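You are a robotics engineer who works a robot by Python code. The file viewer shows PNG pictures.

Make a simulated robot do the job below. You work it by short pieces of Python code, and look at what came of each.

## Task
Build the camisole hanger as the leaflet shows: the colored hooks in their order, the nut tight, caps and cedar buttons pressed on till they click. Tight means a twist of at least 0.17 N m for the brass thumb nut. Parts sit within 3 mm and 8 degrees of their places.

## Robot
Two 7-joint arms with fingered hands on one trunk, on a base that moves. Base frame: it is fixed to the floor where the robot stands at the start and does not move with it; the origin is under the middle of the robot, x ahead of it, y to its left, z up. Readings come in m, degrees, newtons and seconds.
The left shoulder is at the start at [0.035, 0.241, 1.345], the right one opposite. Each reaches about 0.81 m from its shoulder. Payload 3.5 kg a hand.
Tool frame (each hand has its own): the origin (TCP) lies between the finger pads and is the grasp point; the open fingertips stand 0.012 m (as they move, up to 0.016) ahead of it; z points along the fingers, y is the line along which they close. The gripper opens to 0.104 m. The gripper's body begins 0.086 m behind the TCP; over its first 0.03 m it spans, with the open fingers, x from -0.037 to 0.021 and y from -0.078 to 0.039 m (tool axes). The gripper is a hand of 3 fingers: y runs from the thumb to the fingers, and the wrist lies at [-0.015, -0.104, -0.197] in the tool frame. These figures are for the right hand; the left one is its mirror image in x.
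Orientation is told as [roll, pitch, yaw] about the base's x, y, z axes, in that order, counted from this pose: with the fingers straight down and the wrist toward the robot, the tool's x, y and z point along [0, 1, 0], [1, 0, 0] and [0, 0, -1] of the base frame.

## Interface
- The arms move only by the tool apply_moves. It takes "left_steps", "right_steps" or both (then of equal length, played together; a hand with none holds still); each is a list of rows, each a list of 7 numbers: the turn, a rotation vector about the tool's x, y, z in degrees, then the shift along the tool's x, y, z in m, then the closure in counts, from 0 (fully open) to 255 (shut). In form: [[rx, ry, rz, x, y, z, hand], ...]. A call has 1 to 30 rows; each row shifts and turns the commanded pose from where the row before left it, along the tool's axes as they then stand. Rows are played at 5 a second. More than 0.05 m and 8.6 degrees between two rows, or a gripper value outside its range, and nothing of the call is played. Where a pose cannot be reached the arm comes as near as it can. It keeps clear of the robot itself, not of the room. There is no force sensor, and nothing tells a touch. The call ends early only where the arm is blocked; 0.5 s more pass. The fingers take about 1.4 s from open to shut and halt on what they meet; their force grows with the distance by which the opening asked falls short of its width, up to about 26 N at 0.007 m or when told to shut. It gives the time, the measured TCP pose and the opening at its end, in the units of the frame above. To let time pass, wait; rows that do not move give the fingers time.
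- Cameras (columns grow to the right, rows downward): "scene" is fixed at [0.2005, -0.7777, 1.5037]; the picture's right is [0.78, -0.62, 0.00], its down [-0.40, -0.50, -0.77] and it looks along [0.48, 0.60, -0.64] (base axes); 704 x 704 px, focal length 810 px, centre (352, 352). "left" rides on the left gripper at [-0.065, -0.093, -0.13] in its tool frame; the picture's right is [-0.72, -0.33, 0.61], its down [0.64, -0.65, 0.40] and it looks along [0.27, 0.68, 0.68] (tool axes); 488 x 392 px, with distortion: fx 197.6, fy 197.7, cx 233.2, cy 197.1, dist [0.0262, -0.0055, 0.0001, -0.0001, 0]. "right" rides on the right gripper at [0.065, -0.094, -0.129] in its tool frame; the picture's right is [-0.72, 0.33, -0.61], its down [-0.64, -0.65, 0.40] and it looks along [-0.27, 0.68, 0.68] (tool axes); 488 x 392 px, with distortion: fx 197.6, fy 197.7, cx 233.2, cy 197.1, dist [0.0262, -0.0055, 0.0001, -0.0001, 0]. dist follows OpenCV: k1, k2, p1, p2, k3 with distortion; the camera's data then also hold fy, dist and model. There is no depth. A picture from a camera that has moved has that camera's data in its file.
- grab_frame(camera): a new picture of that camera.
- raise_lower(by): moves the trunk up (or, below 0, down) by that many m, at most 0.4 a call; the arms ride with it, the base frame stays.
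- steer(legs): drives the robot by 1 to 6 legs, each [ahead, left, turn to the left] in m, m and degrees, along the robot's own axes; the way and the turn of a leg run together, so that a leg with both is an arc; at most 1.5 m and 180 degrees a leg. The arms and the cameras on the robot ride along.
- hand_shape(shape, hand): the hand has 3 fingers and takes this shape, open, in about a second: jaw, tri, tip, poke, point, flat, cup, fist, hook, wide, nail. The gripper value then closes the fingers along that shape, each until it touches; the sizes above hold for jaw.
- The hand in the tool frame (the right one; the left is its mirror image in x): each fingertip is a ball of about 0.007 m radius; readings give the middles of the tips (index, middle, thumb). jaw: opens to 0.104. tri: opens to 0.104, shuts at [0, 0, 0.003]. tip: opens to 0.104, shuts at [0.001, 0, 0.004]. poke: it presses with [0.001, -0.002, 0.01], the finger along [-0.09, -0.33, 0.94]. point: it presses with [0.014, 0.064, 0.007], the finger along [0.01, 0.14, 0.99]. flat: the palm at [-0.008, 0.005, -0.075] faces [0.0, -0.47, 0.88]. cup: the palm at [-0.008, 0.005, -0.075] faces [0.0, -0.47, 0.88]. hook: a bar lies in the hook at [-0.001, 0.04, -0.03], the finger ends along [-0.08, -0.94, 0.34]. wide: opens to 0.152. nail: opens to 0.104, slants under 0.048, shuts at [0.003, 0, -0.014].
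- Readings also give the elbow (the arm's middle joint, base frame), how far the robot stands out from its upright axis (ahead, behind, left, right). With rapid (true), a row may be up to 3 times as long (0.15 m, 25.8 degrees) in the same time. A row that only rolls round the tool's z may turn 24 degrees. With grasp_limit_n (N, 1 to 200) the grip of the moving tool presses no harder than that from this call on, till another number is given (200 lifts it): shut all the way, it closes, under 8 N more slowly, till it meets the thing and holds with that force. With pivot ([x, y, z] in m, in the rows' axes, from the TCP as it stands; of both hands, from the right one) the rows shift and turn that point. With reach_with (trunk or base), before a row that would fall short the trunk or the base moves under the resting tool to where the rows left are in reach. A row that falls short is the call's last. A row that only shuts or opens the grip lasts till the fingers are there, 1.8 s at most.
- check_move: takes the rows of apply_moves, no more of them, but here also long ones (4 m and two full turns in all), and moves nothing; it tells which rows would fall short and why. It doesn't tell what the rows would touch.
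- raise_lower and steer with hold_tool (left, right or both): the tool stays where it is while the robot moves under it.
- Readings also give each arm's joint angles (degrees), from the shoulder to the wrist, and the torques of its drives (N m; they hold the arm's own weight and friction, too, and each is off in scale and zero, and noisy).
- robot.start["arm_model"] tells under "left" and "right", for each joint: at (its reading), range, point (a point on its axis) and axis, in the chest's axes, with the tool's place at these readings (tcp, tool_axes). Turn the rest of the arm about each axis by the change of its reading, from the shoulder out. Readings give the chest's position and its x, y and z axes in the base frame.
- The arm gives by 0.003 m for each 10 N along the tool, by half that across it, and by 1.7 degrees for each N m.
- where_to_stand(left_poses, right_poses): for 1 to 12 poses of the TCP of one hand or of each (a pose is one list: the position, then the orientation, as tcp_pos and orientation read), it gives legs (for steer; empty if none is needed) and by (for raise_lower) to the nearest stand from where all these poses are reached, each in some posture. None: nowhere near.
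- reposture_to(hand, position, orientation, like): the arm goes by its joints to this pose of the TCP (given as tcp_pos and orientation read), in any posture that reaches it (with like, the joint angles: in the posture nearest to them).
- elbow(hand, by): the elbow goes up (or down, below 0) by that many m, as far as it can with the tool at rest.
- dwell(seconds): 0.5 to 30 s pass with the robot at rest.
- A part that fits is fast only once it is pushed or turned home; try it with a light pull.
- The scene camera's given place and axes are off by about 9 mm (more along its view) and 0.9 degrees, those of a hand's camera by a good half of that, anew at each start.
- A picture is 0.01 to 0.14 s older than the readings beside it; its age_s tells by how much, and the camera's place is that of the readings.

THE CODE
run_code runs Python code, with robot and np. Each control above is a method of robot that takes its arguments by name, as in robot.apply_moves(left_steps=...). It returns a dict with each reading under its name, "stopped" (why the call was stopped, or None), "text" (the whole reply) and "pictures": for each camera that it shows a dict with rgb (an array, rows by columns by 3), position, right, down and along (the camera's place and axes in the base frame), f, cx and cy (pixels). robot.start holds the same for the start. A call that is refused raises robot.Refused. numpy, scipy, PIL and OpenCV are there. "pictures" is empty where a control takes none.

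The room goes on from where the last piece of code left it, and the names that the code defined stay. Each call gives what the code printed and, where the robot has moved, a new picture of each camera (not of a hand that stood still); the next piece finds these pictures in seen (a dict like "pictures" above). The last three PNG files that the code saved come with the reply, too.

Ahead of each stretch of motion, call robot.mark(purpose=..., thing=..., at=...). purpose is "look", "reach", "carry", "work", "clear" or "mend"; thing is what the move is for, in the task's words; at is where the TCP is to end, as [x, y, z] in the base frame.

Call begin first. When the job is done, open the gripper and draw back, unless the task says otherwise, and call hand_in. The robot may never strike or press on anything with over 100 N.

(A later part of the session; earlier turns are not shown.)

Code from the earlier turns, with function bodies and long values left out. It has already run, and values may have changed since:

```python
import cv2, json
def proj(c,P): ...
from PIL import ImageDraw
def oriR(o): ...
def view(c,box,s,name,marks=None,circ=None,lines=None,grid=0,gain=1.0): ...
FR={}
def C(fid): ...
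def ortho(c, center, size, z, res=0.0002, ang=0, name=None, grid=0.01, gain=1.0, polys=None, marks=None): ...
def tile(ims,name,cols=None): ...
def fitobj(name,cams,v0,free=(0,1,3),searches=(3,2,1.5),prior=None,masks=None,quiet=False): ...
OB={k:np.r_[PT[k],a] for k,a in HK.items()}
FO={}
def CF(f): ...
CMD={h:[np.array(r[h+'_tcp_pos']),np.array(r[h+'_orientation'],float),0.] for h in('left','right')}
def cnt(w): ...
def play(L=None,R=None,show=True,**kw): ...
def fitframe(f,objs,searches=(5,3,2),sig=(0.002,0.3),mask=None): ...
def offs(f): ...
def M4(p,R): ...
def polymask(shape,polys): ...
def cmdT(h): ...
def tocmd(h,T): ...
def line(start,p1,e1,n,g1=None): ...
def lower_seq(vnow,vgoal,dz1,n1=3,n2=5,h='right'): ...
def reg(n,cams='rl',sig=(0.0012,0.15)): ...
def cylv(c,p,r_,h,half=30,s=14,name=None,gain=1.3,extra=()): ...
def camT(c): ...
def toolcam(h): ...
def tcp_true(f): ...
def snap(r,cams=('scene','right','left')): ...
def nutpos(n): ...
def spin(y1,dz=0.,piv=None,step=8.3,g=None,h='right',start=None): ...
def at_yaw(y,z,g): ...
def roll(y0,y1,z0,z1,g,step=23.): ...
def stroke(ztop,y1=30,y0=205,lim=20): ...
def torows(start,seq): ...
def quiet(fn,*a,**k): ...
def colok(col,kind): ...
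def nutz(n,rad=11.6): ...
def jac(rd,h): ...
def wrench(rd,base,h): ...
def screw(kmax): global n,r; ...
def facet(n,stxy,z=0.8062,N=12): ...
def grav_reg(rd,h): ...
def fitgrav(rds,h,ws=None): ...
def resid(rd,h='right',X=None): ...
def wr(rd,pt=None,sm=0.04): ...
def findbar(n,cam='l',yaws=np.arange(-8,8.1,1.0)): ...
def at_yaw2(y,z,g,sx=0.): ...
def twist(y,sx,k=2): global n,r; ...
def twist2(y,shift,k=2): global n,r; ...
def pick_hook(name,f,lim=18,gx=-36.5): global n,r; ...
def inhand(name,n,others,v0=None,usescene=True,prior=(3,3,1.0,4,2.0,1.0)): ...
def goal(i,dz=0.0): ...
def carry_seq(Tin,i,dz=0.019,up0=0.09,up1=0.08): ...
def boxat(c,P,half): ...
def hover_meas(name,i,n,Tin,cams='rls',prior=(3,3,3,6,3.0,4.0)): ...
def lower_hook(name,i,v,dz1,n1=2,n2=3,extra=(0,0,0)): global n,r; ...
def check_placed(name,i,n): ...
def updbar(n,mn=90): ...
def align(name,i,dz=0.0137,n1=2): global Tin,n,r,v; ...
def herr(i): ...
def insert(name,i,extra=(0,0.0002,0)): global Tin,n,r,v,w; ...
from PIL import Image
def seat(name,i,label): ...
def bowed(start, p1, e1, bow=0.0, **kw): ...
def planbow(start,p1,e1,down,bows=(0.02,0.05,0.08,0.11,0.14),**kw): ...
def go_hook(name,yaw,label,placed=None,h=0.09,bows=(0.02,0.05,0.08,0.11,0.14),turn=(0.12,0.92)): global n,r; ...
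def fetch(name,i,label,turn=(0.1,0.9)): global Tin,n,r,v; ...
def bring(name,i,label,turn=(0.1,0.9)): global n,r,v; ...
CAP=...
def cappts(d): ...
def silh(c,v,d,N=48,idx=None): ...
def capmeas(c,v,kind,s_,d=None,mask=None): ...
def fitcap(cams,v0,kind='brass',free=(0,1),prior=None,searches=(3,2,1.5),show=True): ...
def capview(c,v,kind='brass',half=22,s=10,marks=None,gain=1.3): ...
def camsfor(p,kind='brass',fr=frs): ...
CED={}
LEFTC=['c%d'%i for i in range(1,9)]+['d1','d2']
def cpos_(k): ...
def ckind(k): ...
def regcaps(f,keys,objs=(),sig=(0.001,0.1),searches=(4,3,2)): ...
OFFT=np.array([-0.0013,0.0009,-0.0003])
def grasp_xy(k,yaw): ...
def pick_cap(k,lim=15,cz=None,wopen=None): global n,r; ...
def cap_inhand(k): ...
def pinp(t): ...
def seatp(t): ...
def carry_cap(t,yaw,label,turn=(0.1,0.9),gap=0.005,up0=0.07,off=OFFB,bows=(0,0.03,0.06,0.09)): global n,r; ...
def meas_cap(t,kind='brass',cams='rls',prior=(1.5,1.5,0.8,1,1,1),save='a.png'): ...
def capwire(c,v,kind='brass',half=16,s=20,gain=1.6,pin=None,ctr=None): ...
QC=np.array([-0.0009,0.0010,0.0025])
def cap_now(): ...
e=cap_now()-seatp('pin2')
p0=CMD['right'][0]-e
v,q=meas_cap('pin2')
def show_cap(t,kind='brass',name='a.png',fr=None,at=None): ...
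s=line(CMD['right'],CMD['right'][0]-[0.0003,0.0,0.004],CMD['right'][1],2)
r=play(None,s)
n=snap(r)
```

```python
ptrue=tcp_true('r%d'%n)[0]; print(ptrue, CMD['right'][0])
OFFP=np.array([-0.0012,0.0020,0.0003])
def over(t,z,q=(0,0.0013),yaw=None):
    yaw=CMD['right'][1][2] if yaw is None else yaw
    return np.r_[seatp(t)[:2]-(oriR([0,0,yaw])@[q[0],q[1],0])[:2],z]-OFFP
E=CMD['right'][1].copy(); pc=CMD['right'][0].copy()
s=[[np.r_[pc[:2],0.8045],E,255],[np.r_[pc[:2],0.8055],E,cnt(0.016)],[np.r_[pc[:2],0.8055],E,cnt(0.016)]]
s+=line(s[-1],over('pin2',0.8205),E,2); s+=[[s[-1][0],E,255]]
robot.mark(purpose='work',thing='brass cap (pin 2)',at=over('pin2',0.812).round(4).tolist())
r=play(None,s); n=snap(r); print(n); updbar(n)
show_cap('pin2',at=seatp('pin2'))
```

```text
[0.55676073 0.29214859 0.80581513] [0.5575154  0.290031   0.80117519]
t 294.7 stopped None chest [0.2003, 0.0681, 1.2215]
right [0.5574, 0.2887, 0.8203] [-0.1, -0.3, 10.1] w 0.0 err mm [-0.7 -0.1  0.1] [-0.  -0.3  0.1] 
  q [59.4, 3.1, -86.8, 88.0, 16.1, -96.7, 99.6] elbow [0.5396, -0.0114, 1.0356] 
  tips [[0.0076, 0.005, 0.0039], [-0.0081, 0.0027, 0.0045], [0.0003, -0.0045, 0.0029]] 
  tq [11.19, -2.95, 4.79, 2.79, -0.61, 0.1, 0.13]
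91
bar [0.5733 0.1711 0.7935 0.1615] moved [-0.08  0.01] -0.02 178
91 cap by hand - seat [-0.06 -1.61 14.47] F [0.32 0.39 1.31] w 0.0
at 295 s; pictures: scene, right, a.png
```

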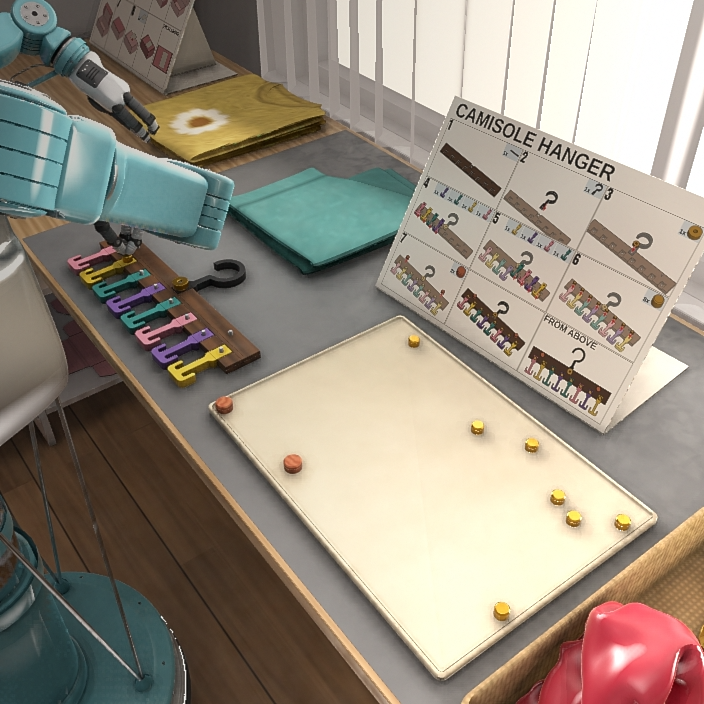

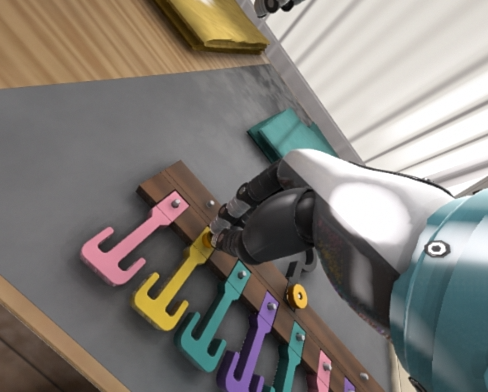

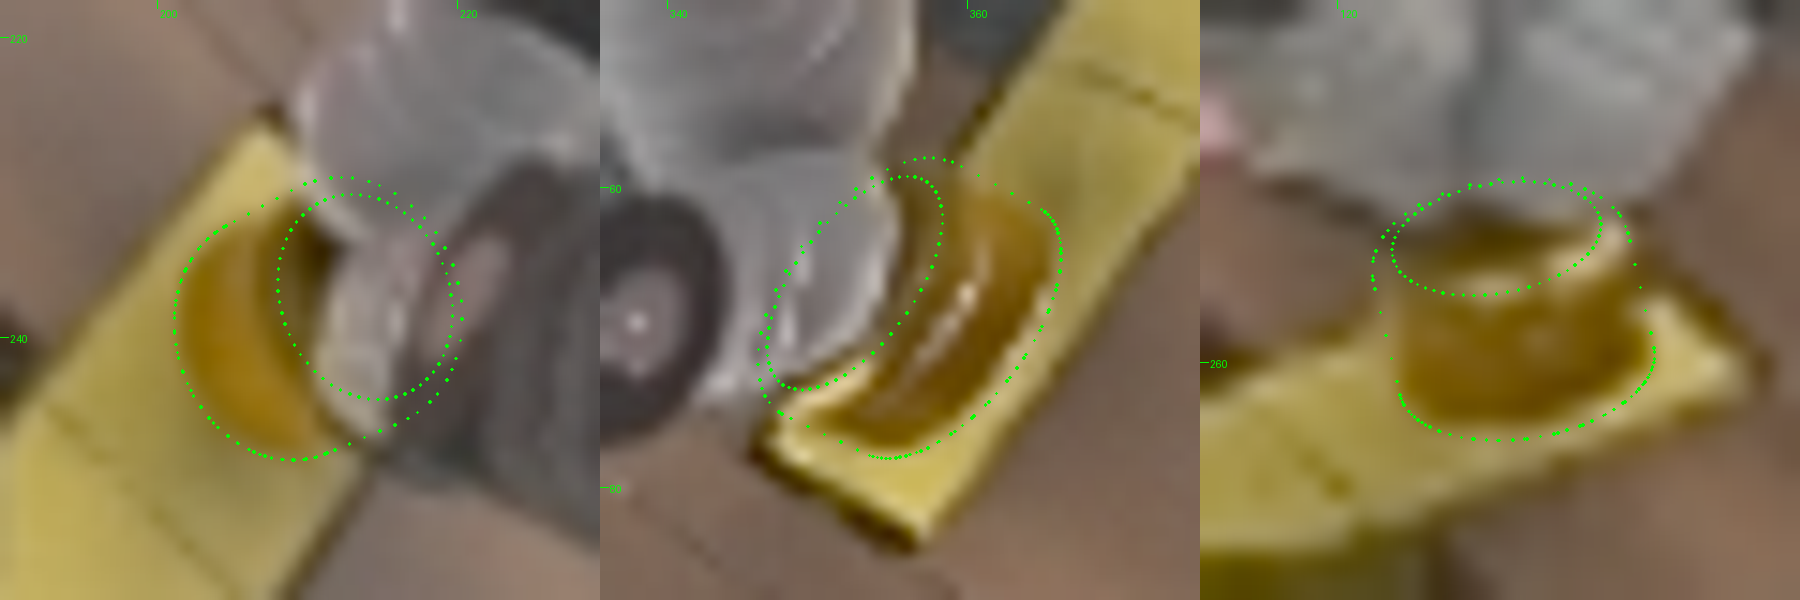

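```python
def unroll(c,ctr,R=0.008,z0=-0.016,z1=0.004,span=70,res=0.00005,gain=1.4):
    cam=c['position']-ctr; a0=np.arctan2(cam[1],cam[0]); a=a0+np.radians(np.linspace(-span,span,300)); z=np.arange(z1,z0,-res)
    A,Z=np.meshgrid(a,z); P=ctr+np.c_[R*np.cos(A).ravel(),R*np.sin(A).ravel(),Z.ravel()]; uv=proj(c,P).astype(np.float32).reshape(len(z),len(a),2)
    img=cv2.remap(c['rgb'],uv[...,0],uv[...,1],cv2.INTER_CUBIC); img=(255*(img/255.)**(1/gain)).astype(np.uint8); im=Image.fromarray(img); d=ImageDraw.Draw(im)
    for k in range(int(z0*1e3),int(z1*1e3)+1,2):
        y=(z1-k*1e-3)/res; d.line([0,y,12,y],fill=(0,255,0)); d.line([145,y,155,y],fill=(0,255,0)); d.text((14,y-5),str(k),fill=(0,255,0))
    return im
g=seatp('pin2')
ims=[unroll(CF('r66'),CAP['c5']),unroll(CF('r66'),CAP['c6']),unroll(CF('r48'),CAP['c5']),unroll(C('s83'),CAP['c5']),unroll(C('s83'),CAP['c2']),unroll(C('s83'),CAP['c1'])]
ims+=[unroll(CF('l91'),g),unroll(CF('r91'),g),unroll(C('s91'),g),unroll(CF('l90'),g),unroll(CF('r90'),g),unroll(C('s90'),g)]
tile(ims,'a.png',6)
for f in ('l89','l90','l91'): print(f,FO[f])
```

```text
l89 [-6.30858634e-04 -8.05693658e-05  5.87969481e-05 -3.95239762e-04
  2.86616442e-04 -2.76664407e-04]
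l90 [-2.83107357e-04 -2.87469679e-04  8.97335060e-05 -2.82907550e-04
  6.01162061e-04 -2.07648962e-05]
l91 [-0.00023107 -0.0003871   0.00032165 -0.00031649  0.00100115  0.00157444]
at 295 s; pictures: a.png
```

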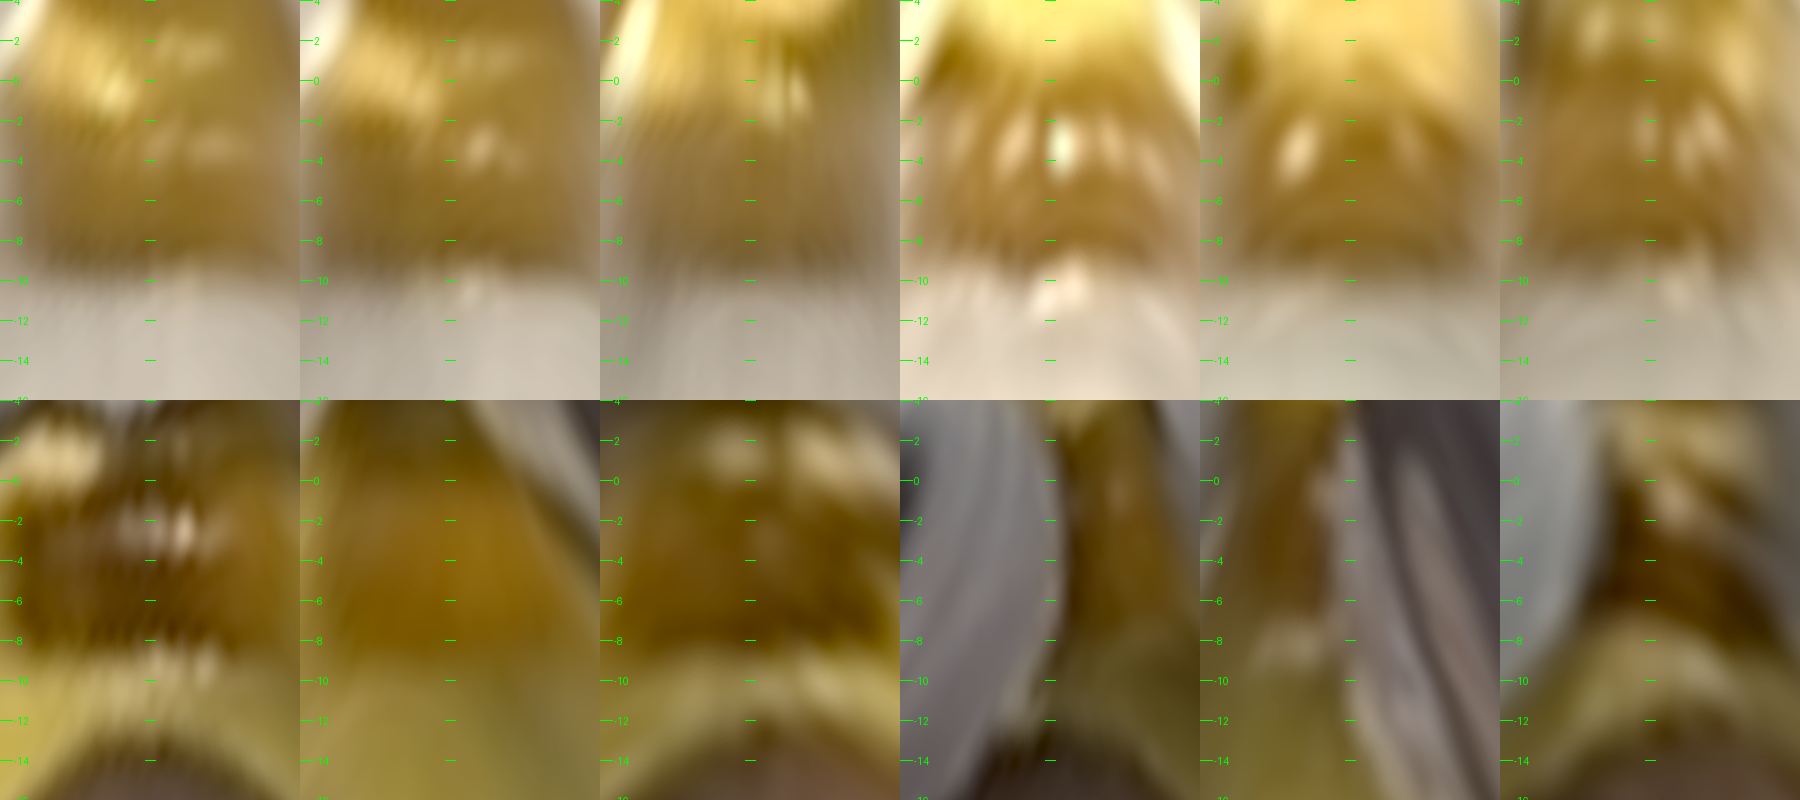

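```python
o=offs('r%d'%n)[0]; print(o); OFFP=np.array([-0.0012,0.0008,0.0001])
s=line(CMD['right'],over('pin2',0.816),E,1); s+=line(s[-1],over('pin2',0.8065),E,3)
r=play(None,s); n=snap(r); print(n); updbar(n)
show_cap('pin2',at=seatp('pin2')); print(tcp_true('r%d'%n)[0])
g=seatp('pin2'); tile([unroll(CF('l%d'%n),g),unroll(CF('r%d'%n),g),unroll(C('s%d'%n),g)],'b.png')
```

```text
[-0.00118872  0.00133595  0.00026207]
t 295.9 stopped None chest [0.1986, 0.0661, 1.2212]
right [0.5571, 0.2925, 0.8148] [0.0, -0.7, 10.2] w 0.0 err mm [-1.   2.5  8.4] [ 0.1 -0.7  0.2] 
  q [58.9, 2.4, -86.9, 86.1, 15.3, -95.5, 99.5] elbow [0.5372, -0.0073, 1.0347] 
  tips [[0.0076, 0.005, 0.0039], [-0.0094, 0.0002, 0.003], [0.0003, -0.0045, 0.0029]] 
  tq [3.16, -1.08, 0.21, 1.22, 1.52, 0.5, 0.07]
92
bar [0.5733 0.171  0.7935 0.1577] moved [-0.03 -0.03] -0.0 177
92 cap by hand - seat [1.03 1.5  8.87] F [ 1.5  -2.08 18.59] w 0.0
[0.55798862 0.29324617 0.8148599 ]
at 296 s; pictures: scene, right, a.png, b.png
```

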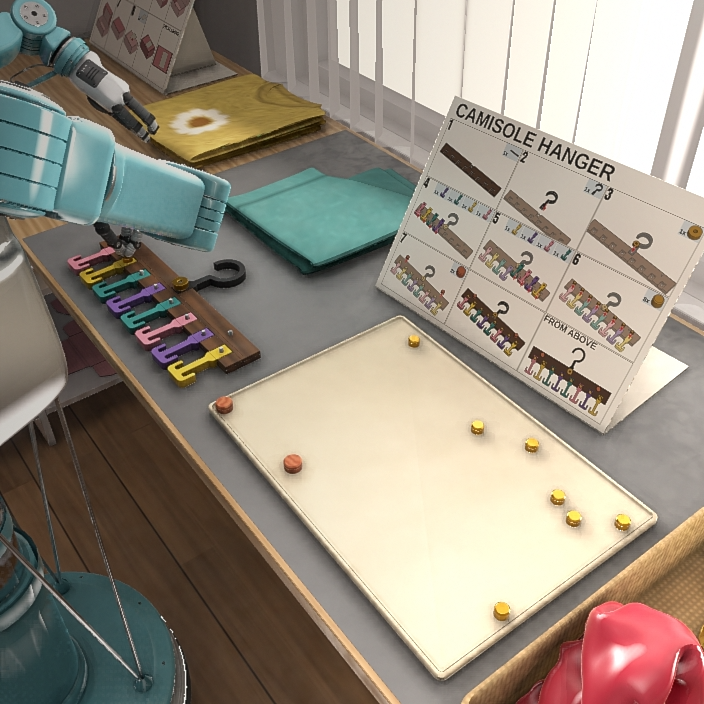

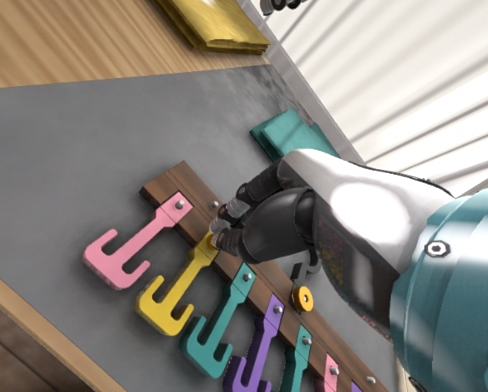

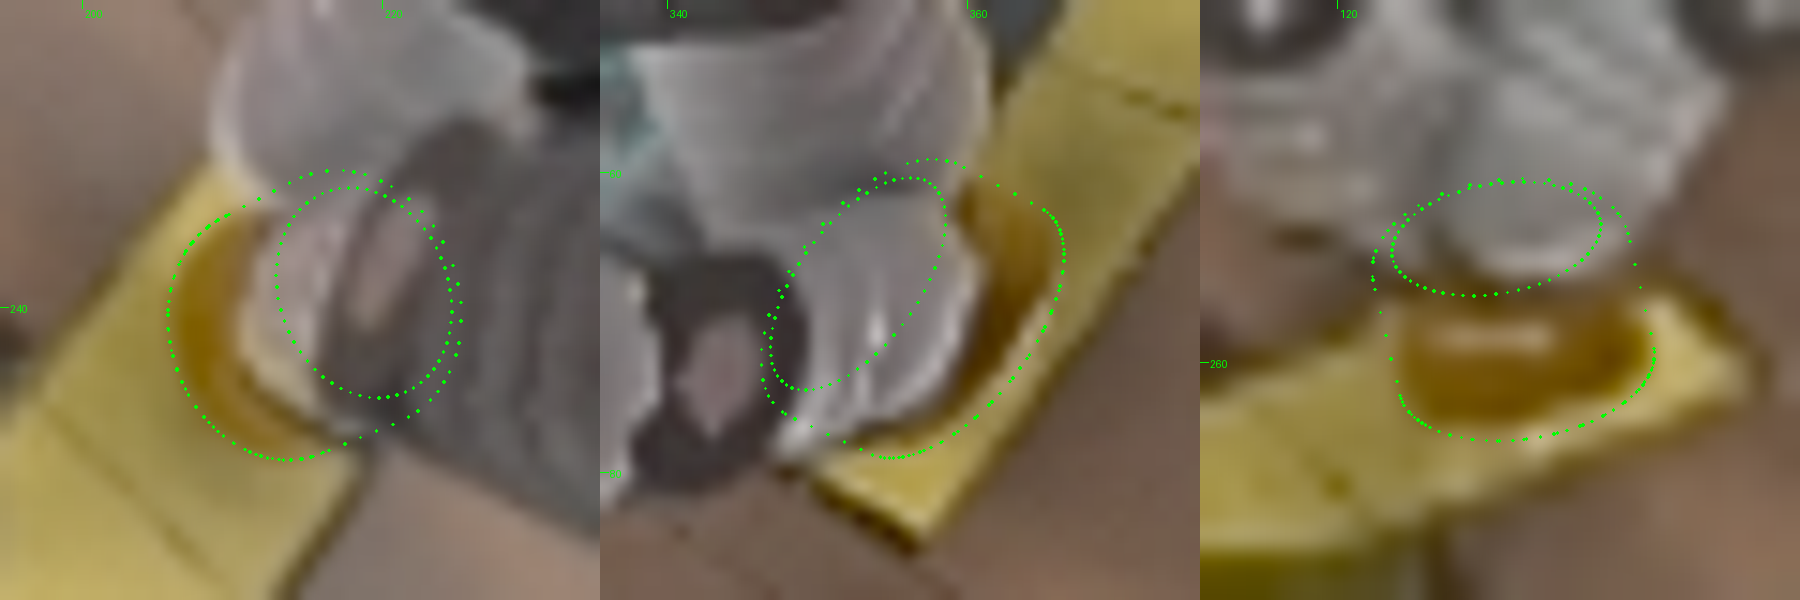

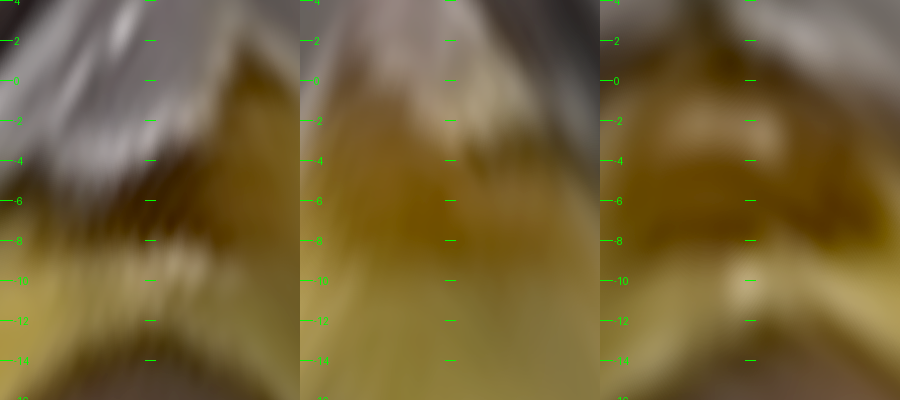

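```python
robot.mark(purpose='work',thing='brass cap (pin 2), light pull',at=over('pin2',0.8095).round(4).tolist())
s=line(CMD['right'],over('pin2',0.8185),E,2); s+=[[s[-1][0],E,cnt(0.019)]]
s+=line(s[-1],over('pin2',0.8065),E,2); s+=[[s[-1][0],E,255]]; s+=line(s[-1],over('pin2',0.8100),E,2)
r=play(None,s,grasp_limit_n=12); n=snap(r); print(n,wr(r)[0])
b6=fitobj('bar',[C('s%d'%n),C('l%d'%n)],np.r_[OB['bar'],0,0],free=range(6))
b60=fitobj('bar',[C('s91'),C('l91')],np.r_[OB['bar'],0,0],free=range(6))
g=seatp('pin2')
tile([capwire(c,g,half=h,s=300/h,ctr=g) for c,h in zip([C('r%d'%n),C('l%d'%n),C('s%d'%n)],(20,20,12))],'a.png')
tile([view(C('l91'),(320,20,440,140),6,None,grid=20,gain=1.3),view(C('l%d'%n),(320,20,440,140),6,None,grid=20,gain=1.3)],'b.png')
```

```text
t 299.2 stopped None chest [0.1993, 0.0687, 1.2221]
right [0.5566, 0.2918, 0.8096] [-0.1, -0.4, 10.2] w 0.0088 err mm [-1.5  1.8 -0.3] [-0.  -0.4  0.2] 
  q [58.1, 2.6, -86.8, 86.1, 14.8, -95.3, 99.4] elbow [0.5327, -0.0099, 1.0323] 
  tips [[0.0093, 0.0103, 0.0044], [-0.0095, 0.0125, 0.0038], [0.0007, -0.0111, 0.0033]] 
  tq [12.85, -3.4, 5.18, 3.09, -0.77, -0.02, 0.1]
93 [-0.35  0.26 -1.62 -0.    0.01  0.04]
bar fit [0.5736 0.1706 0.7951] [0.09 0.29 0.59] n [173, 85] mad px 0.11 sd [0.05 0.11 0.07 0.02 0.04 0.18]
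bar fit [0.5733 0.171  0.7935] [ 0.15 -0.03  0.28] n [175, 104] mad px 0.13 sd [0.05 0.11 0.07 0.02 0.04 0.18]
at 299 s; pictures: scene, right, a.png, b.png
```

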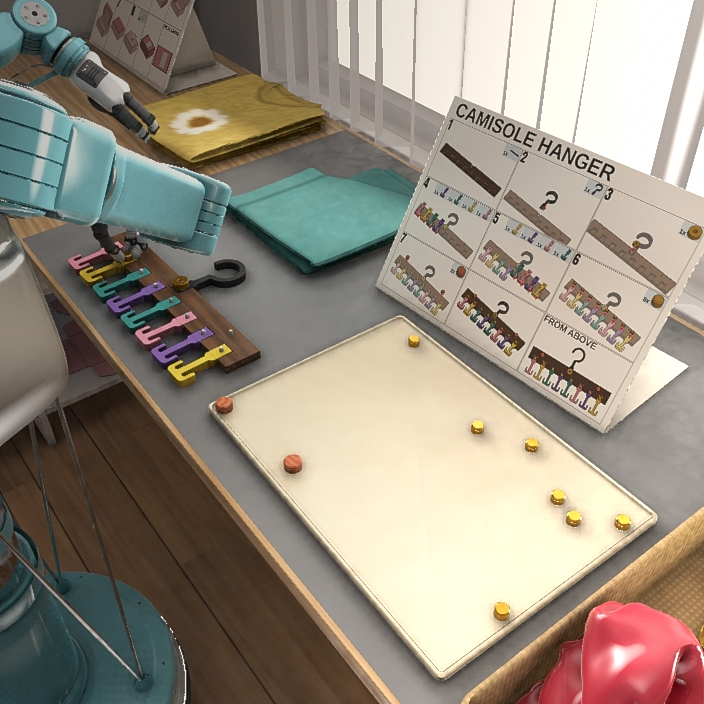

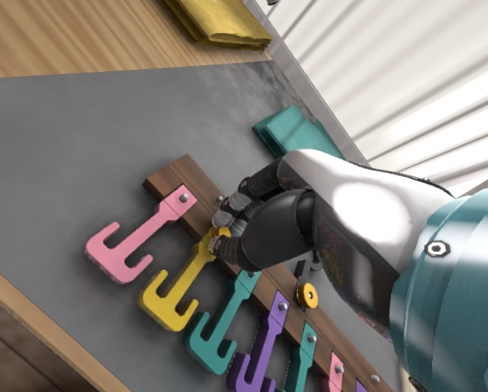

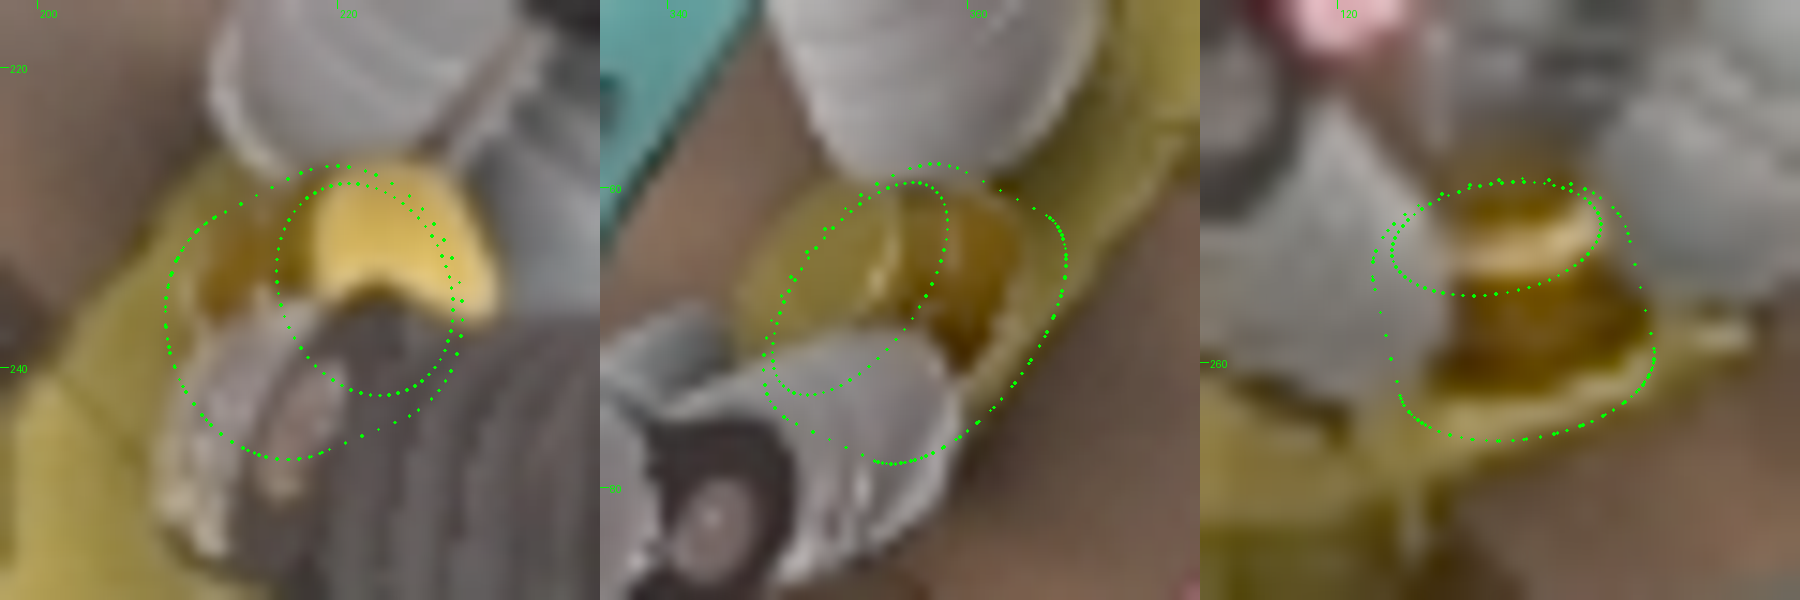

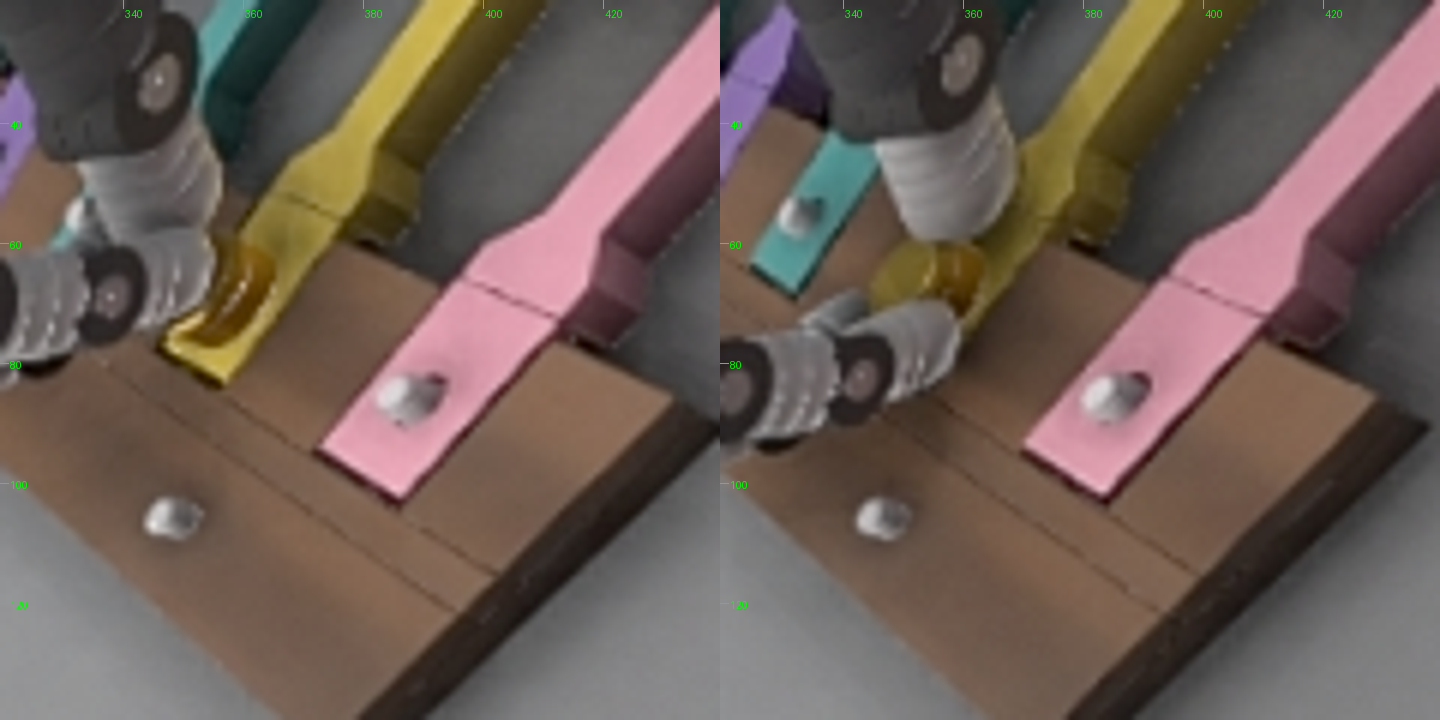

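```python
c=C('s83')
mk=[cpos_(k) for k in CAP]+[cpos_(k) for k in CED]
ortho(c,np.array([0.645,-0.31]),(0.54,0.36),0.790,res=0.0004,ang=0,name='a.png',grid=0.02,gain=1.0,marks=mk)
print({k:cpos_(k)[:2].round(4) for k in list(CAP)+list(CED)})
```

```text
{'c1': array([ 0.5388, -0.1147]), 'c2': array([ 0.7809, -0.1456]), 'c3': array([ 0.7318, -0.3209]), 'c4': array([ 0.7618, -0.383 ]), 'c5': array([ 0.7252, -0.456 ]), 'c6': array([ 0.7158, -0.4869]), 'c7': array([ 0.7538, -0.5233]), 'c8': array([ 0.5709, -0.5187]), 'd1': array([ 0.5071, -0.0913]), 'd2': array([ 0.5192, -0.2277])}
at 299 s; pictures: a.png
```

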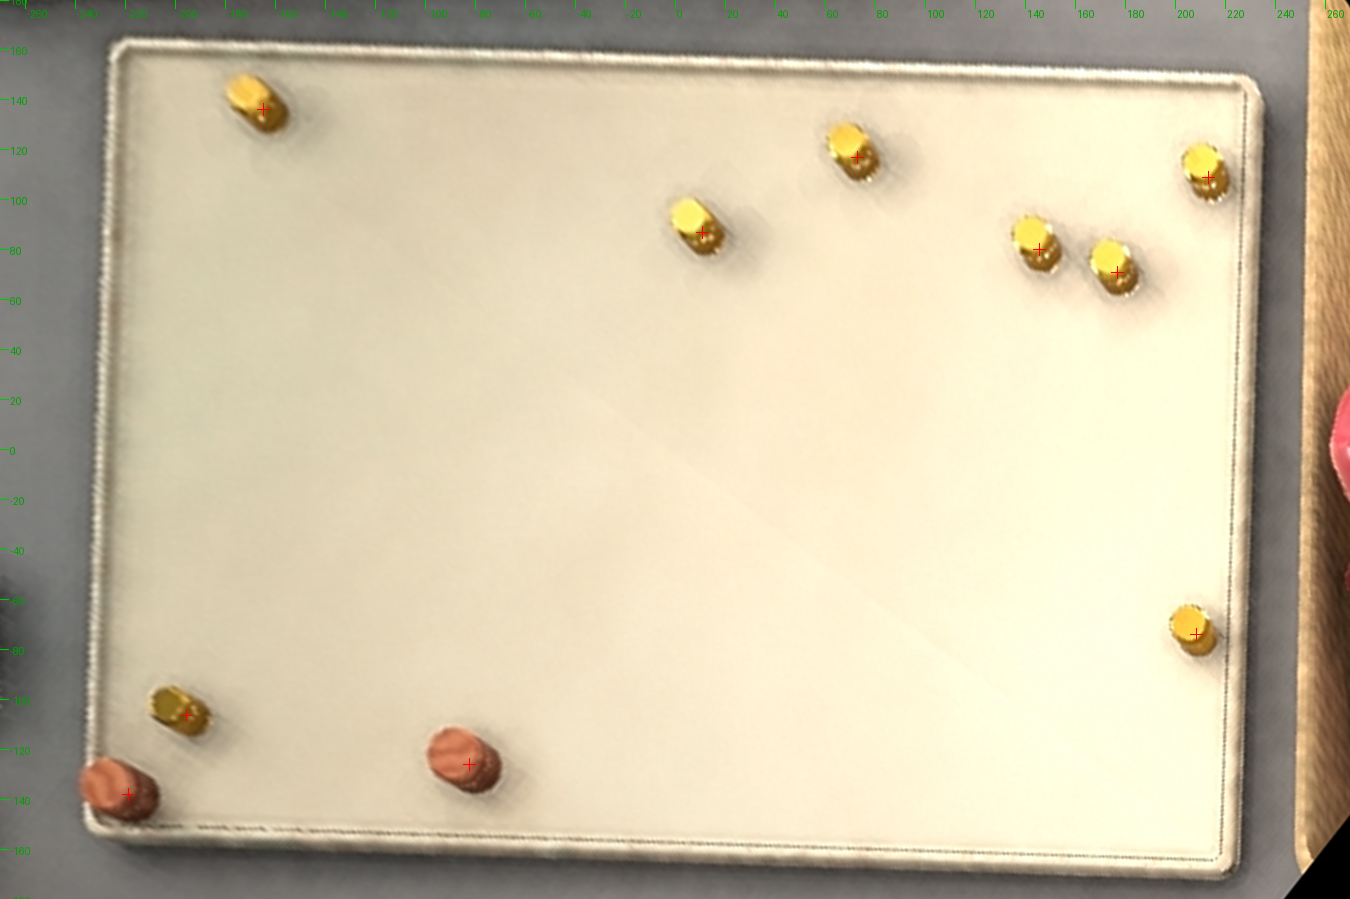

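```python
def go_cap(k,yaw,placed,down=0.0,wrel=0.021,wpre=0.023,turn=(0.12,0.92),bows=(0.0,0.03,0.06,0.09,0.12),h=0.08,zh=0.818):
    global r,n
    s0=[]
    st=[CMD['right'][0]-[0,0,down],CMD['right'][1].copy(),CMD['right'][2]]
    if down: s0+=[[st[0],st[1],st[2]]]*2
    s0+=[[st[0],st[1],cnt(wrel)]]
    p=np.r_[grasp_xy(k,yaw),zh]-OFFT
    keep=CMD['right']; CMD['right']=s0[-1]
    try: s=planbow(s0[-1],p,yaw,0.018,bows=bows,g1=cnt(wpre),up0=h,up1=0.05,turn=turn,nmin=10,vmax=0.045)
    finally: CMD['right']=keep
    if s is None: return False
    robot.mark(purpose='clear',thing=placed,at=(st[0]+[0,0,0.02]).round(4).tolist())
    r=play(None,s0,show=False)
    robot.mark(purpose='reach',thing='brass cap' if k[0]=='c' else 'cedar button',at=p.round(4).tolist())
    r=play(None,s); n=snap(r); print(n); updbar(n); regcaps('r%d'%n,LEFTC)
    return True
def barl(n):
    b=fitobj('bar',[C('l%d'%n)],OB['bar']); return b
def caplook(ts,m=None,name='b.png'):
    m=n if m is None else m; quiet(fitframe,'l%d'%m,['bar'],sig=(0.001,0.1),searches=(4,3,2,1.5)); ims=[]
    for t in ts:
        R=0.008 if t.startswith('pin') else 0.011
        ims+=[unroll(CF('l%d'%m),seatp(t),R),unroll(C('s%d'%m),seatp(t),R)]
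    tile(ims,name,min(6,len(ims)))
if go_cap('c2',80,'brass cap (pin 2)',down=0.0036):
    g=seatp('pin2')
    tile([capview(CF('r%d'%n),CAP['c2'],half=45,s=6.6),capwire(C('l%d'%n),g,half=20,s=15),capwire(C('s%d'%n),g,half=12,s=25)],'a.png'); caplook(['pin2'])
```

```text
bow 0.0 rows 22
t 305.5 stopped None chest [0.1992, 0.0685, 1.2224]
right [0.7805, -0.1481, 0.8186] [0.2, -0.3, 80.1] w 0.0213 err mm [-1.5 -0.4  0.3] [0.3 0.1 0.1] 
  q [61.4, 72.3, -84.0, 71.0, 132.4, -45.3, -81.0] elbow [0.5484, -0.3346, 1.1547] 
  tips [[0.0089, 0.0175, 0.0041], [-0.009, 0.018, 0.0048], [-0.0001, -0.0189, 0.0032]] 
  tq [8.4, 5.57, 5.36, 0.33, 0.39, 0.12, 0.14]
94
bar [0.5739 0.171  0.7935 0.0112] moved [0.58 0.02] -0.15 206
r94 reg on ['c2'] world mm [-0.03  1.28  1.2 ] n 45 offs [-1.3  1.5  1.8] [ 0.1  -0.32  0.09]
at 306 s; pictures: scene, right, a.png, b.png
```

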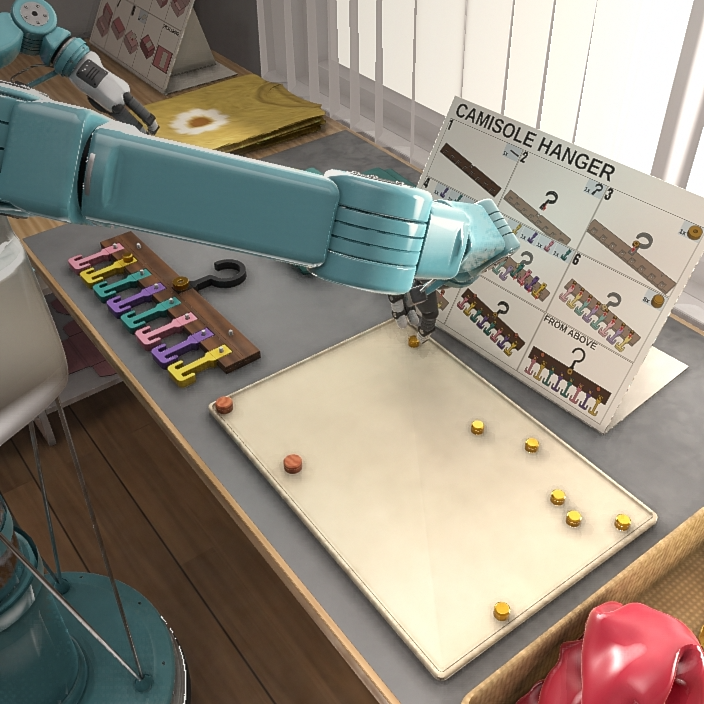

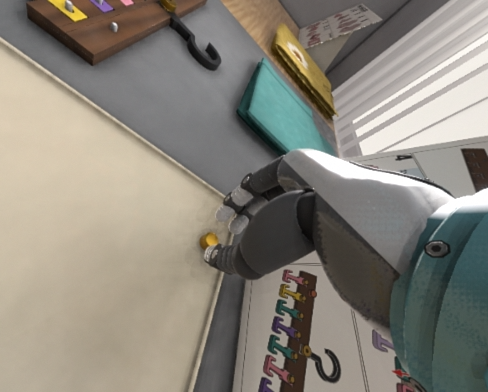

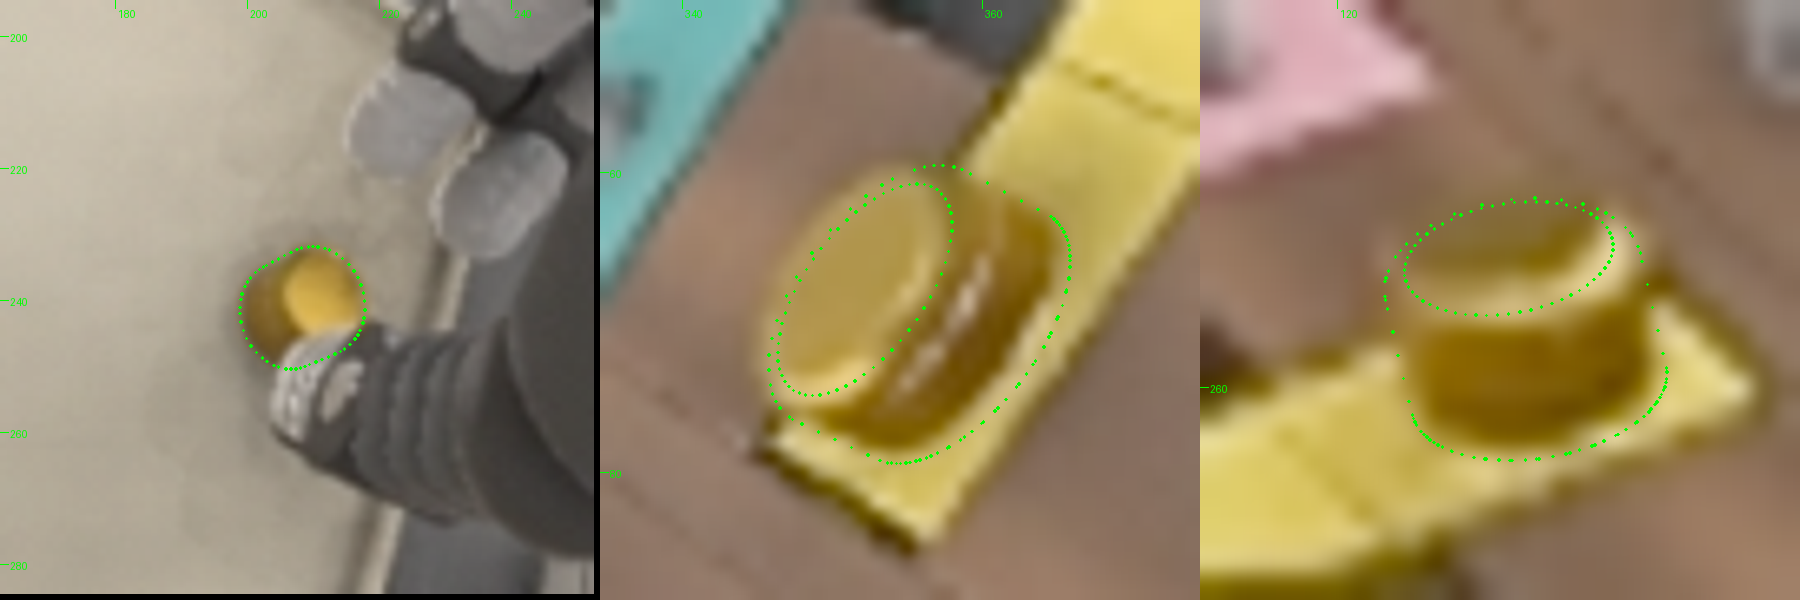

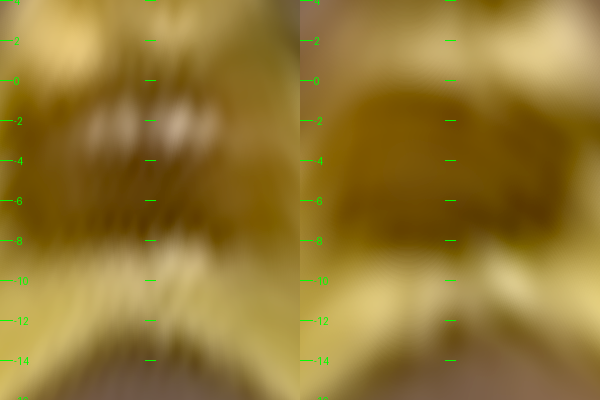

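```python
regcaps('r%d'%n,LEFTC,objs=['bar'])
OFFB=np.array([-0.0018,0.0018,0.0003])
def fetch_cap(k,t,yaw,label,turn=(0.1,0.9),bows=(0,0.03,0.06,0.09),lim=15,cz=None):
    global QC,v,q,QPICK
    pick_cap(k,lim=lim,cz=cz); QPICK=cap_inhand(k)
    import shutil; shutil.copy('a.png','b.png')
    w0=0.0085 if k[0]=='c' else 0.017
    if abs(r['right_grip_width']-w0)>0.003 or np.linalg.norm(QPICK[:2]-[-0.0007,0.0008])>0.002: print('grip odd'); return False
    QC=np.array([-0.0008,0.0009,np.clip(QPICK[2],0.0015,0.004)])
    if not carry_cap(t,yaw,label,turn=turn,off=OFFB,bows=bows): return False
    v,q=meas_cap(t,ckind(k),prior=(0.8,0.8,0.6,1,1,1)); return True
fetch_cap('c2','pin1',10,'brass cap (pin 1)')
```

```text
r94 reg on ['c2'] world mm [0.07 1.62 0.63] n 120 offs [-1.1  1.7  1.3] [ 0.02 -0.26  0.15]
t 307.5 stopped None chest [0.2002, 0.0693, 1.2195]
right [0.781, -0.1479, 0.801] [0.0, 0.0, 80.0] w 0.0058 err mm [-0.8  0.3  1.6] [0. 0. 0.] 
  q [62.2, 70.4, -88.0, 68.2, 136.3, -43.8, -84.8] elbow [0.5532, -0.3284, 1.1454] 
  tips [[0.0093, 0.0106, 0.0042], [-0.0092, 0.0105, 0.004], [-0.0001, -0.0115, 0.0027]] 
  tq [7.39, 5.13, 4.36, 0.76, 0.25, 0.16, 0.17]
95 wrench [ 0.21  1.2   4.1  -0.   -0.   -0.07]
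r95 reg on [] world mm [0. 0. 0.] n 0 offs [-0.9  0.8  1. ] [-0.03 -0.07 -0.02]
brass fit [ 0.7811 -0.1471  0.7981] [0. 0.] n [31] mad 0.25 sd [0.25 0.3  0.41]
cap top in tool mm [-0.13  0.32  2.3 ]
bow 0 rows 24
t 312.6 stopped None chest [0.2003, 0.0694, 1.2196]
right [0.5575, 0.34, 0.8178] [0.0, -0.1, 10.2] w 0.0059 err mm [-2.3  2.1  1. ] [ 0.  -0.1  0.2] 
  q [63.1, -6.3, -88.9, 72.6, 20.0, -90.5, 99.5] elbow [0.5226, 0.0366, 1.0543] 
  tips [[0.0087, 0.009, 0.0038], [-0.0081, 0.0097, 0.004], [-0.0001, -0.0115, 0.0027]] 
  tq [12.06, -3.52, 4.57, 2.89, -0.65, 0.12, 0.17]
96
bar [0.5739 0.171  0.7935 0.0054] moved [ 0.03 -0.01] -0.01 196
brass fit [0.5572 0.3404 0.815 ] [0. 0.] n [16, 13, 6] mad 0.25 sd [0.14 0.19 0.24]
offs [-1.9  2.3  0.2] [ 0.  -0.1  0.2] pred-seat [-0.13  0.47 11.16] fit-seat [-1.83  1.25 11.51] in tool [ 0.27 -0.64  1.95] F [0.4  0.18 0.59]
at 313 s; pictures: scene, right, b.png, a.png
```

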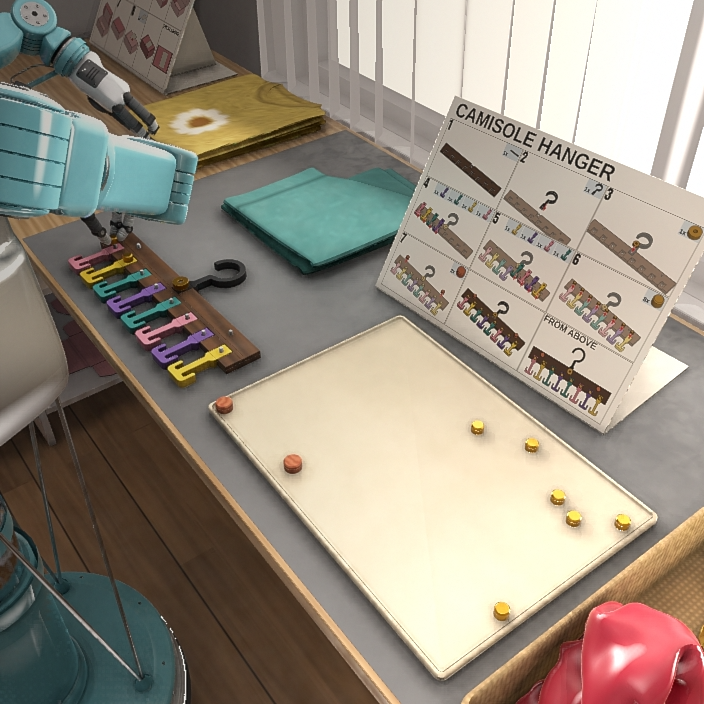

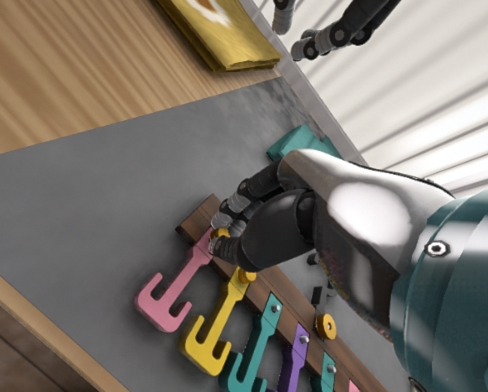

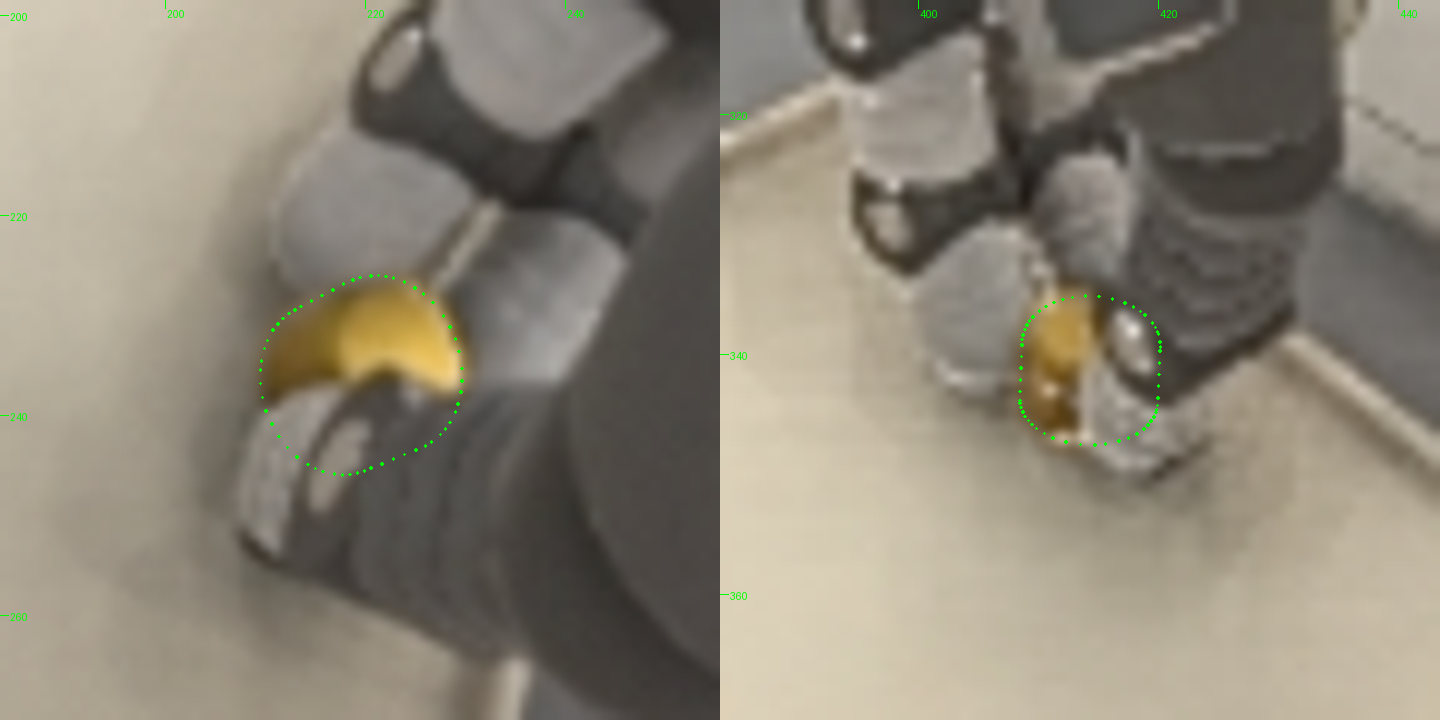

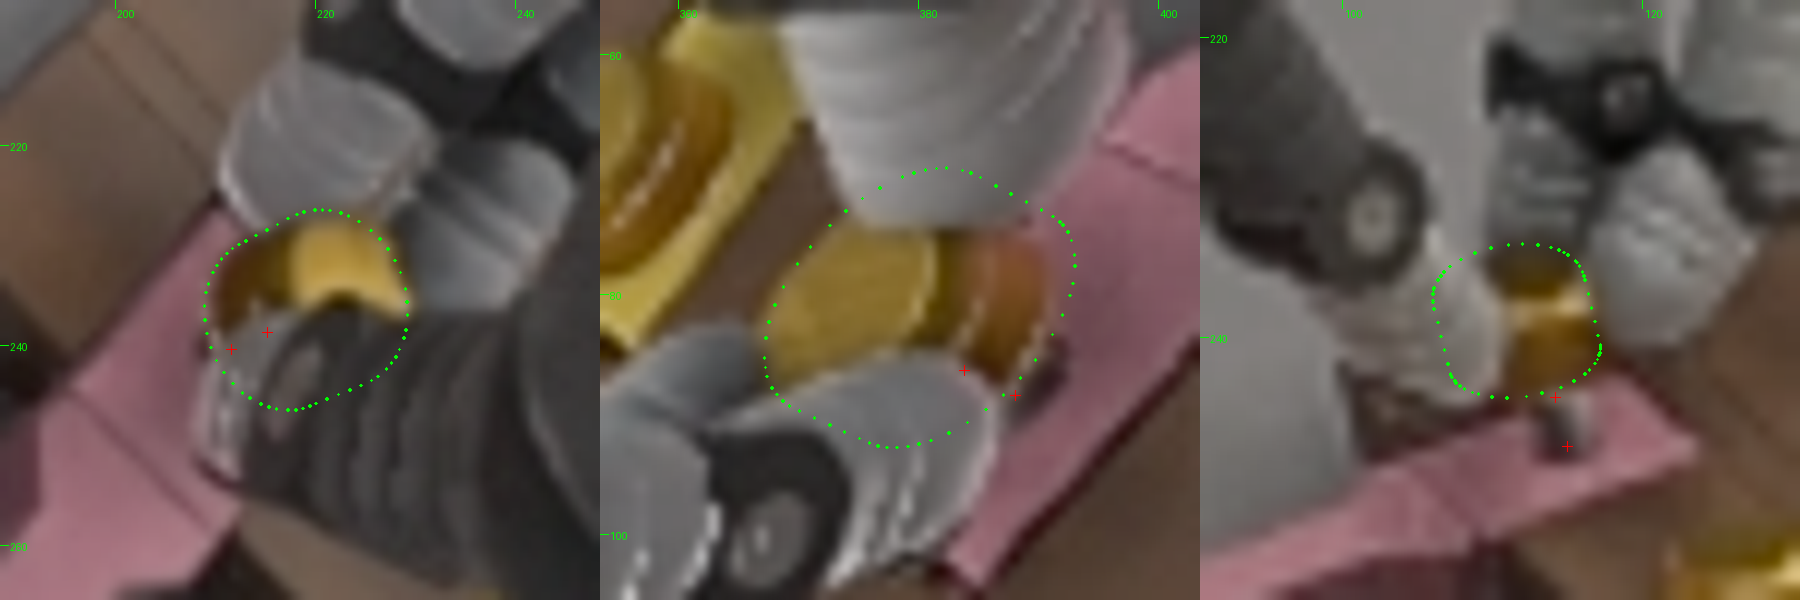

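```python
f='r%d'%n; T=M4(*tcp_true(f)); v0=(T@np.r_[QC,1])[:3]
cs=[CF(f),CF('l%d'%n),C('s%d'%n)]
tile([capwire(c,vv,half=h,s=300/h,pin='pin1',ctr=v0) for vv in (v0,v[:3]) for c,h in zip(cs,(15,20,12))],'a.png',3)
tile([view(CF(f_),(205,220,235,250),20,None,grid=5,gain=1.5) for f_ in ('r88','r95','r96')],'b.png')
```

```text
at 313 s; pictures: a.png, b.png
```

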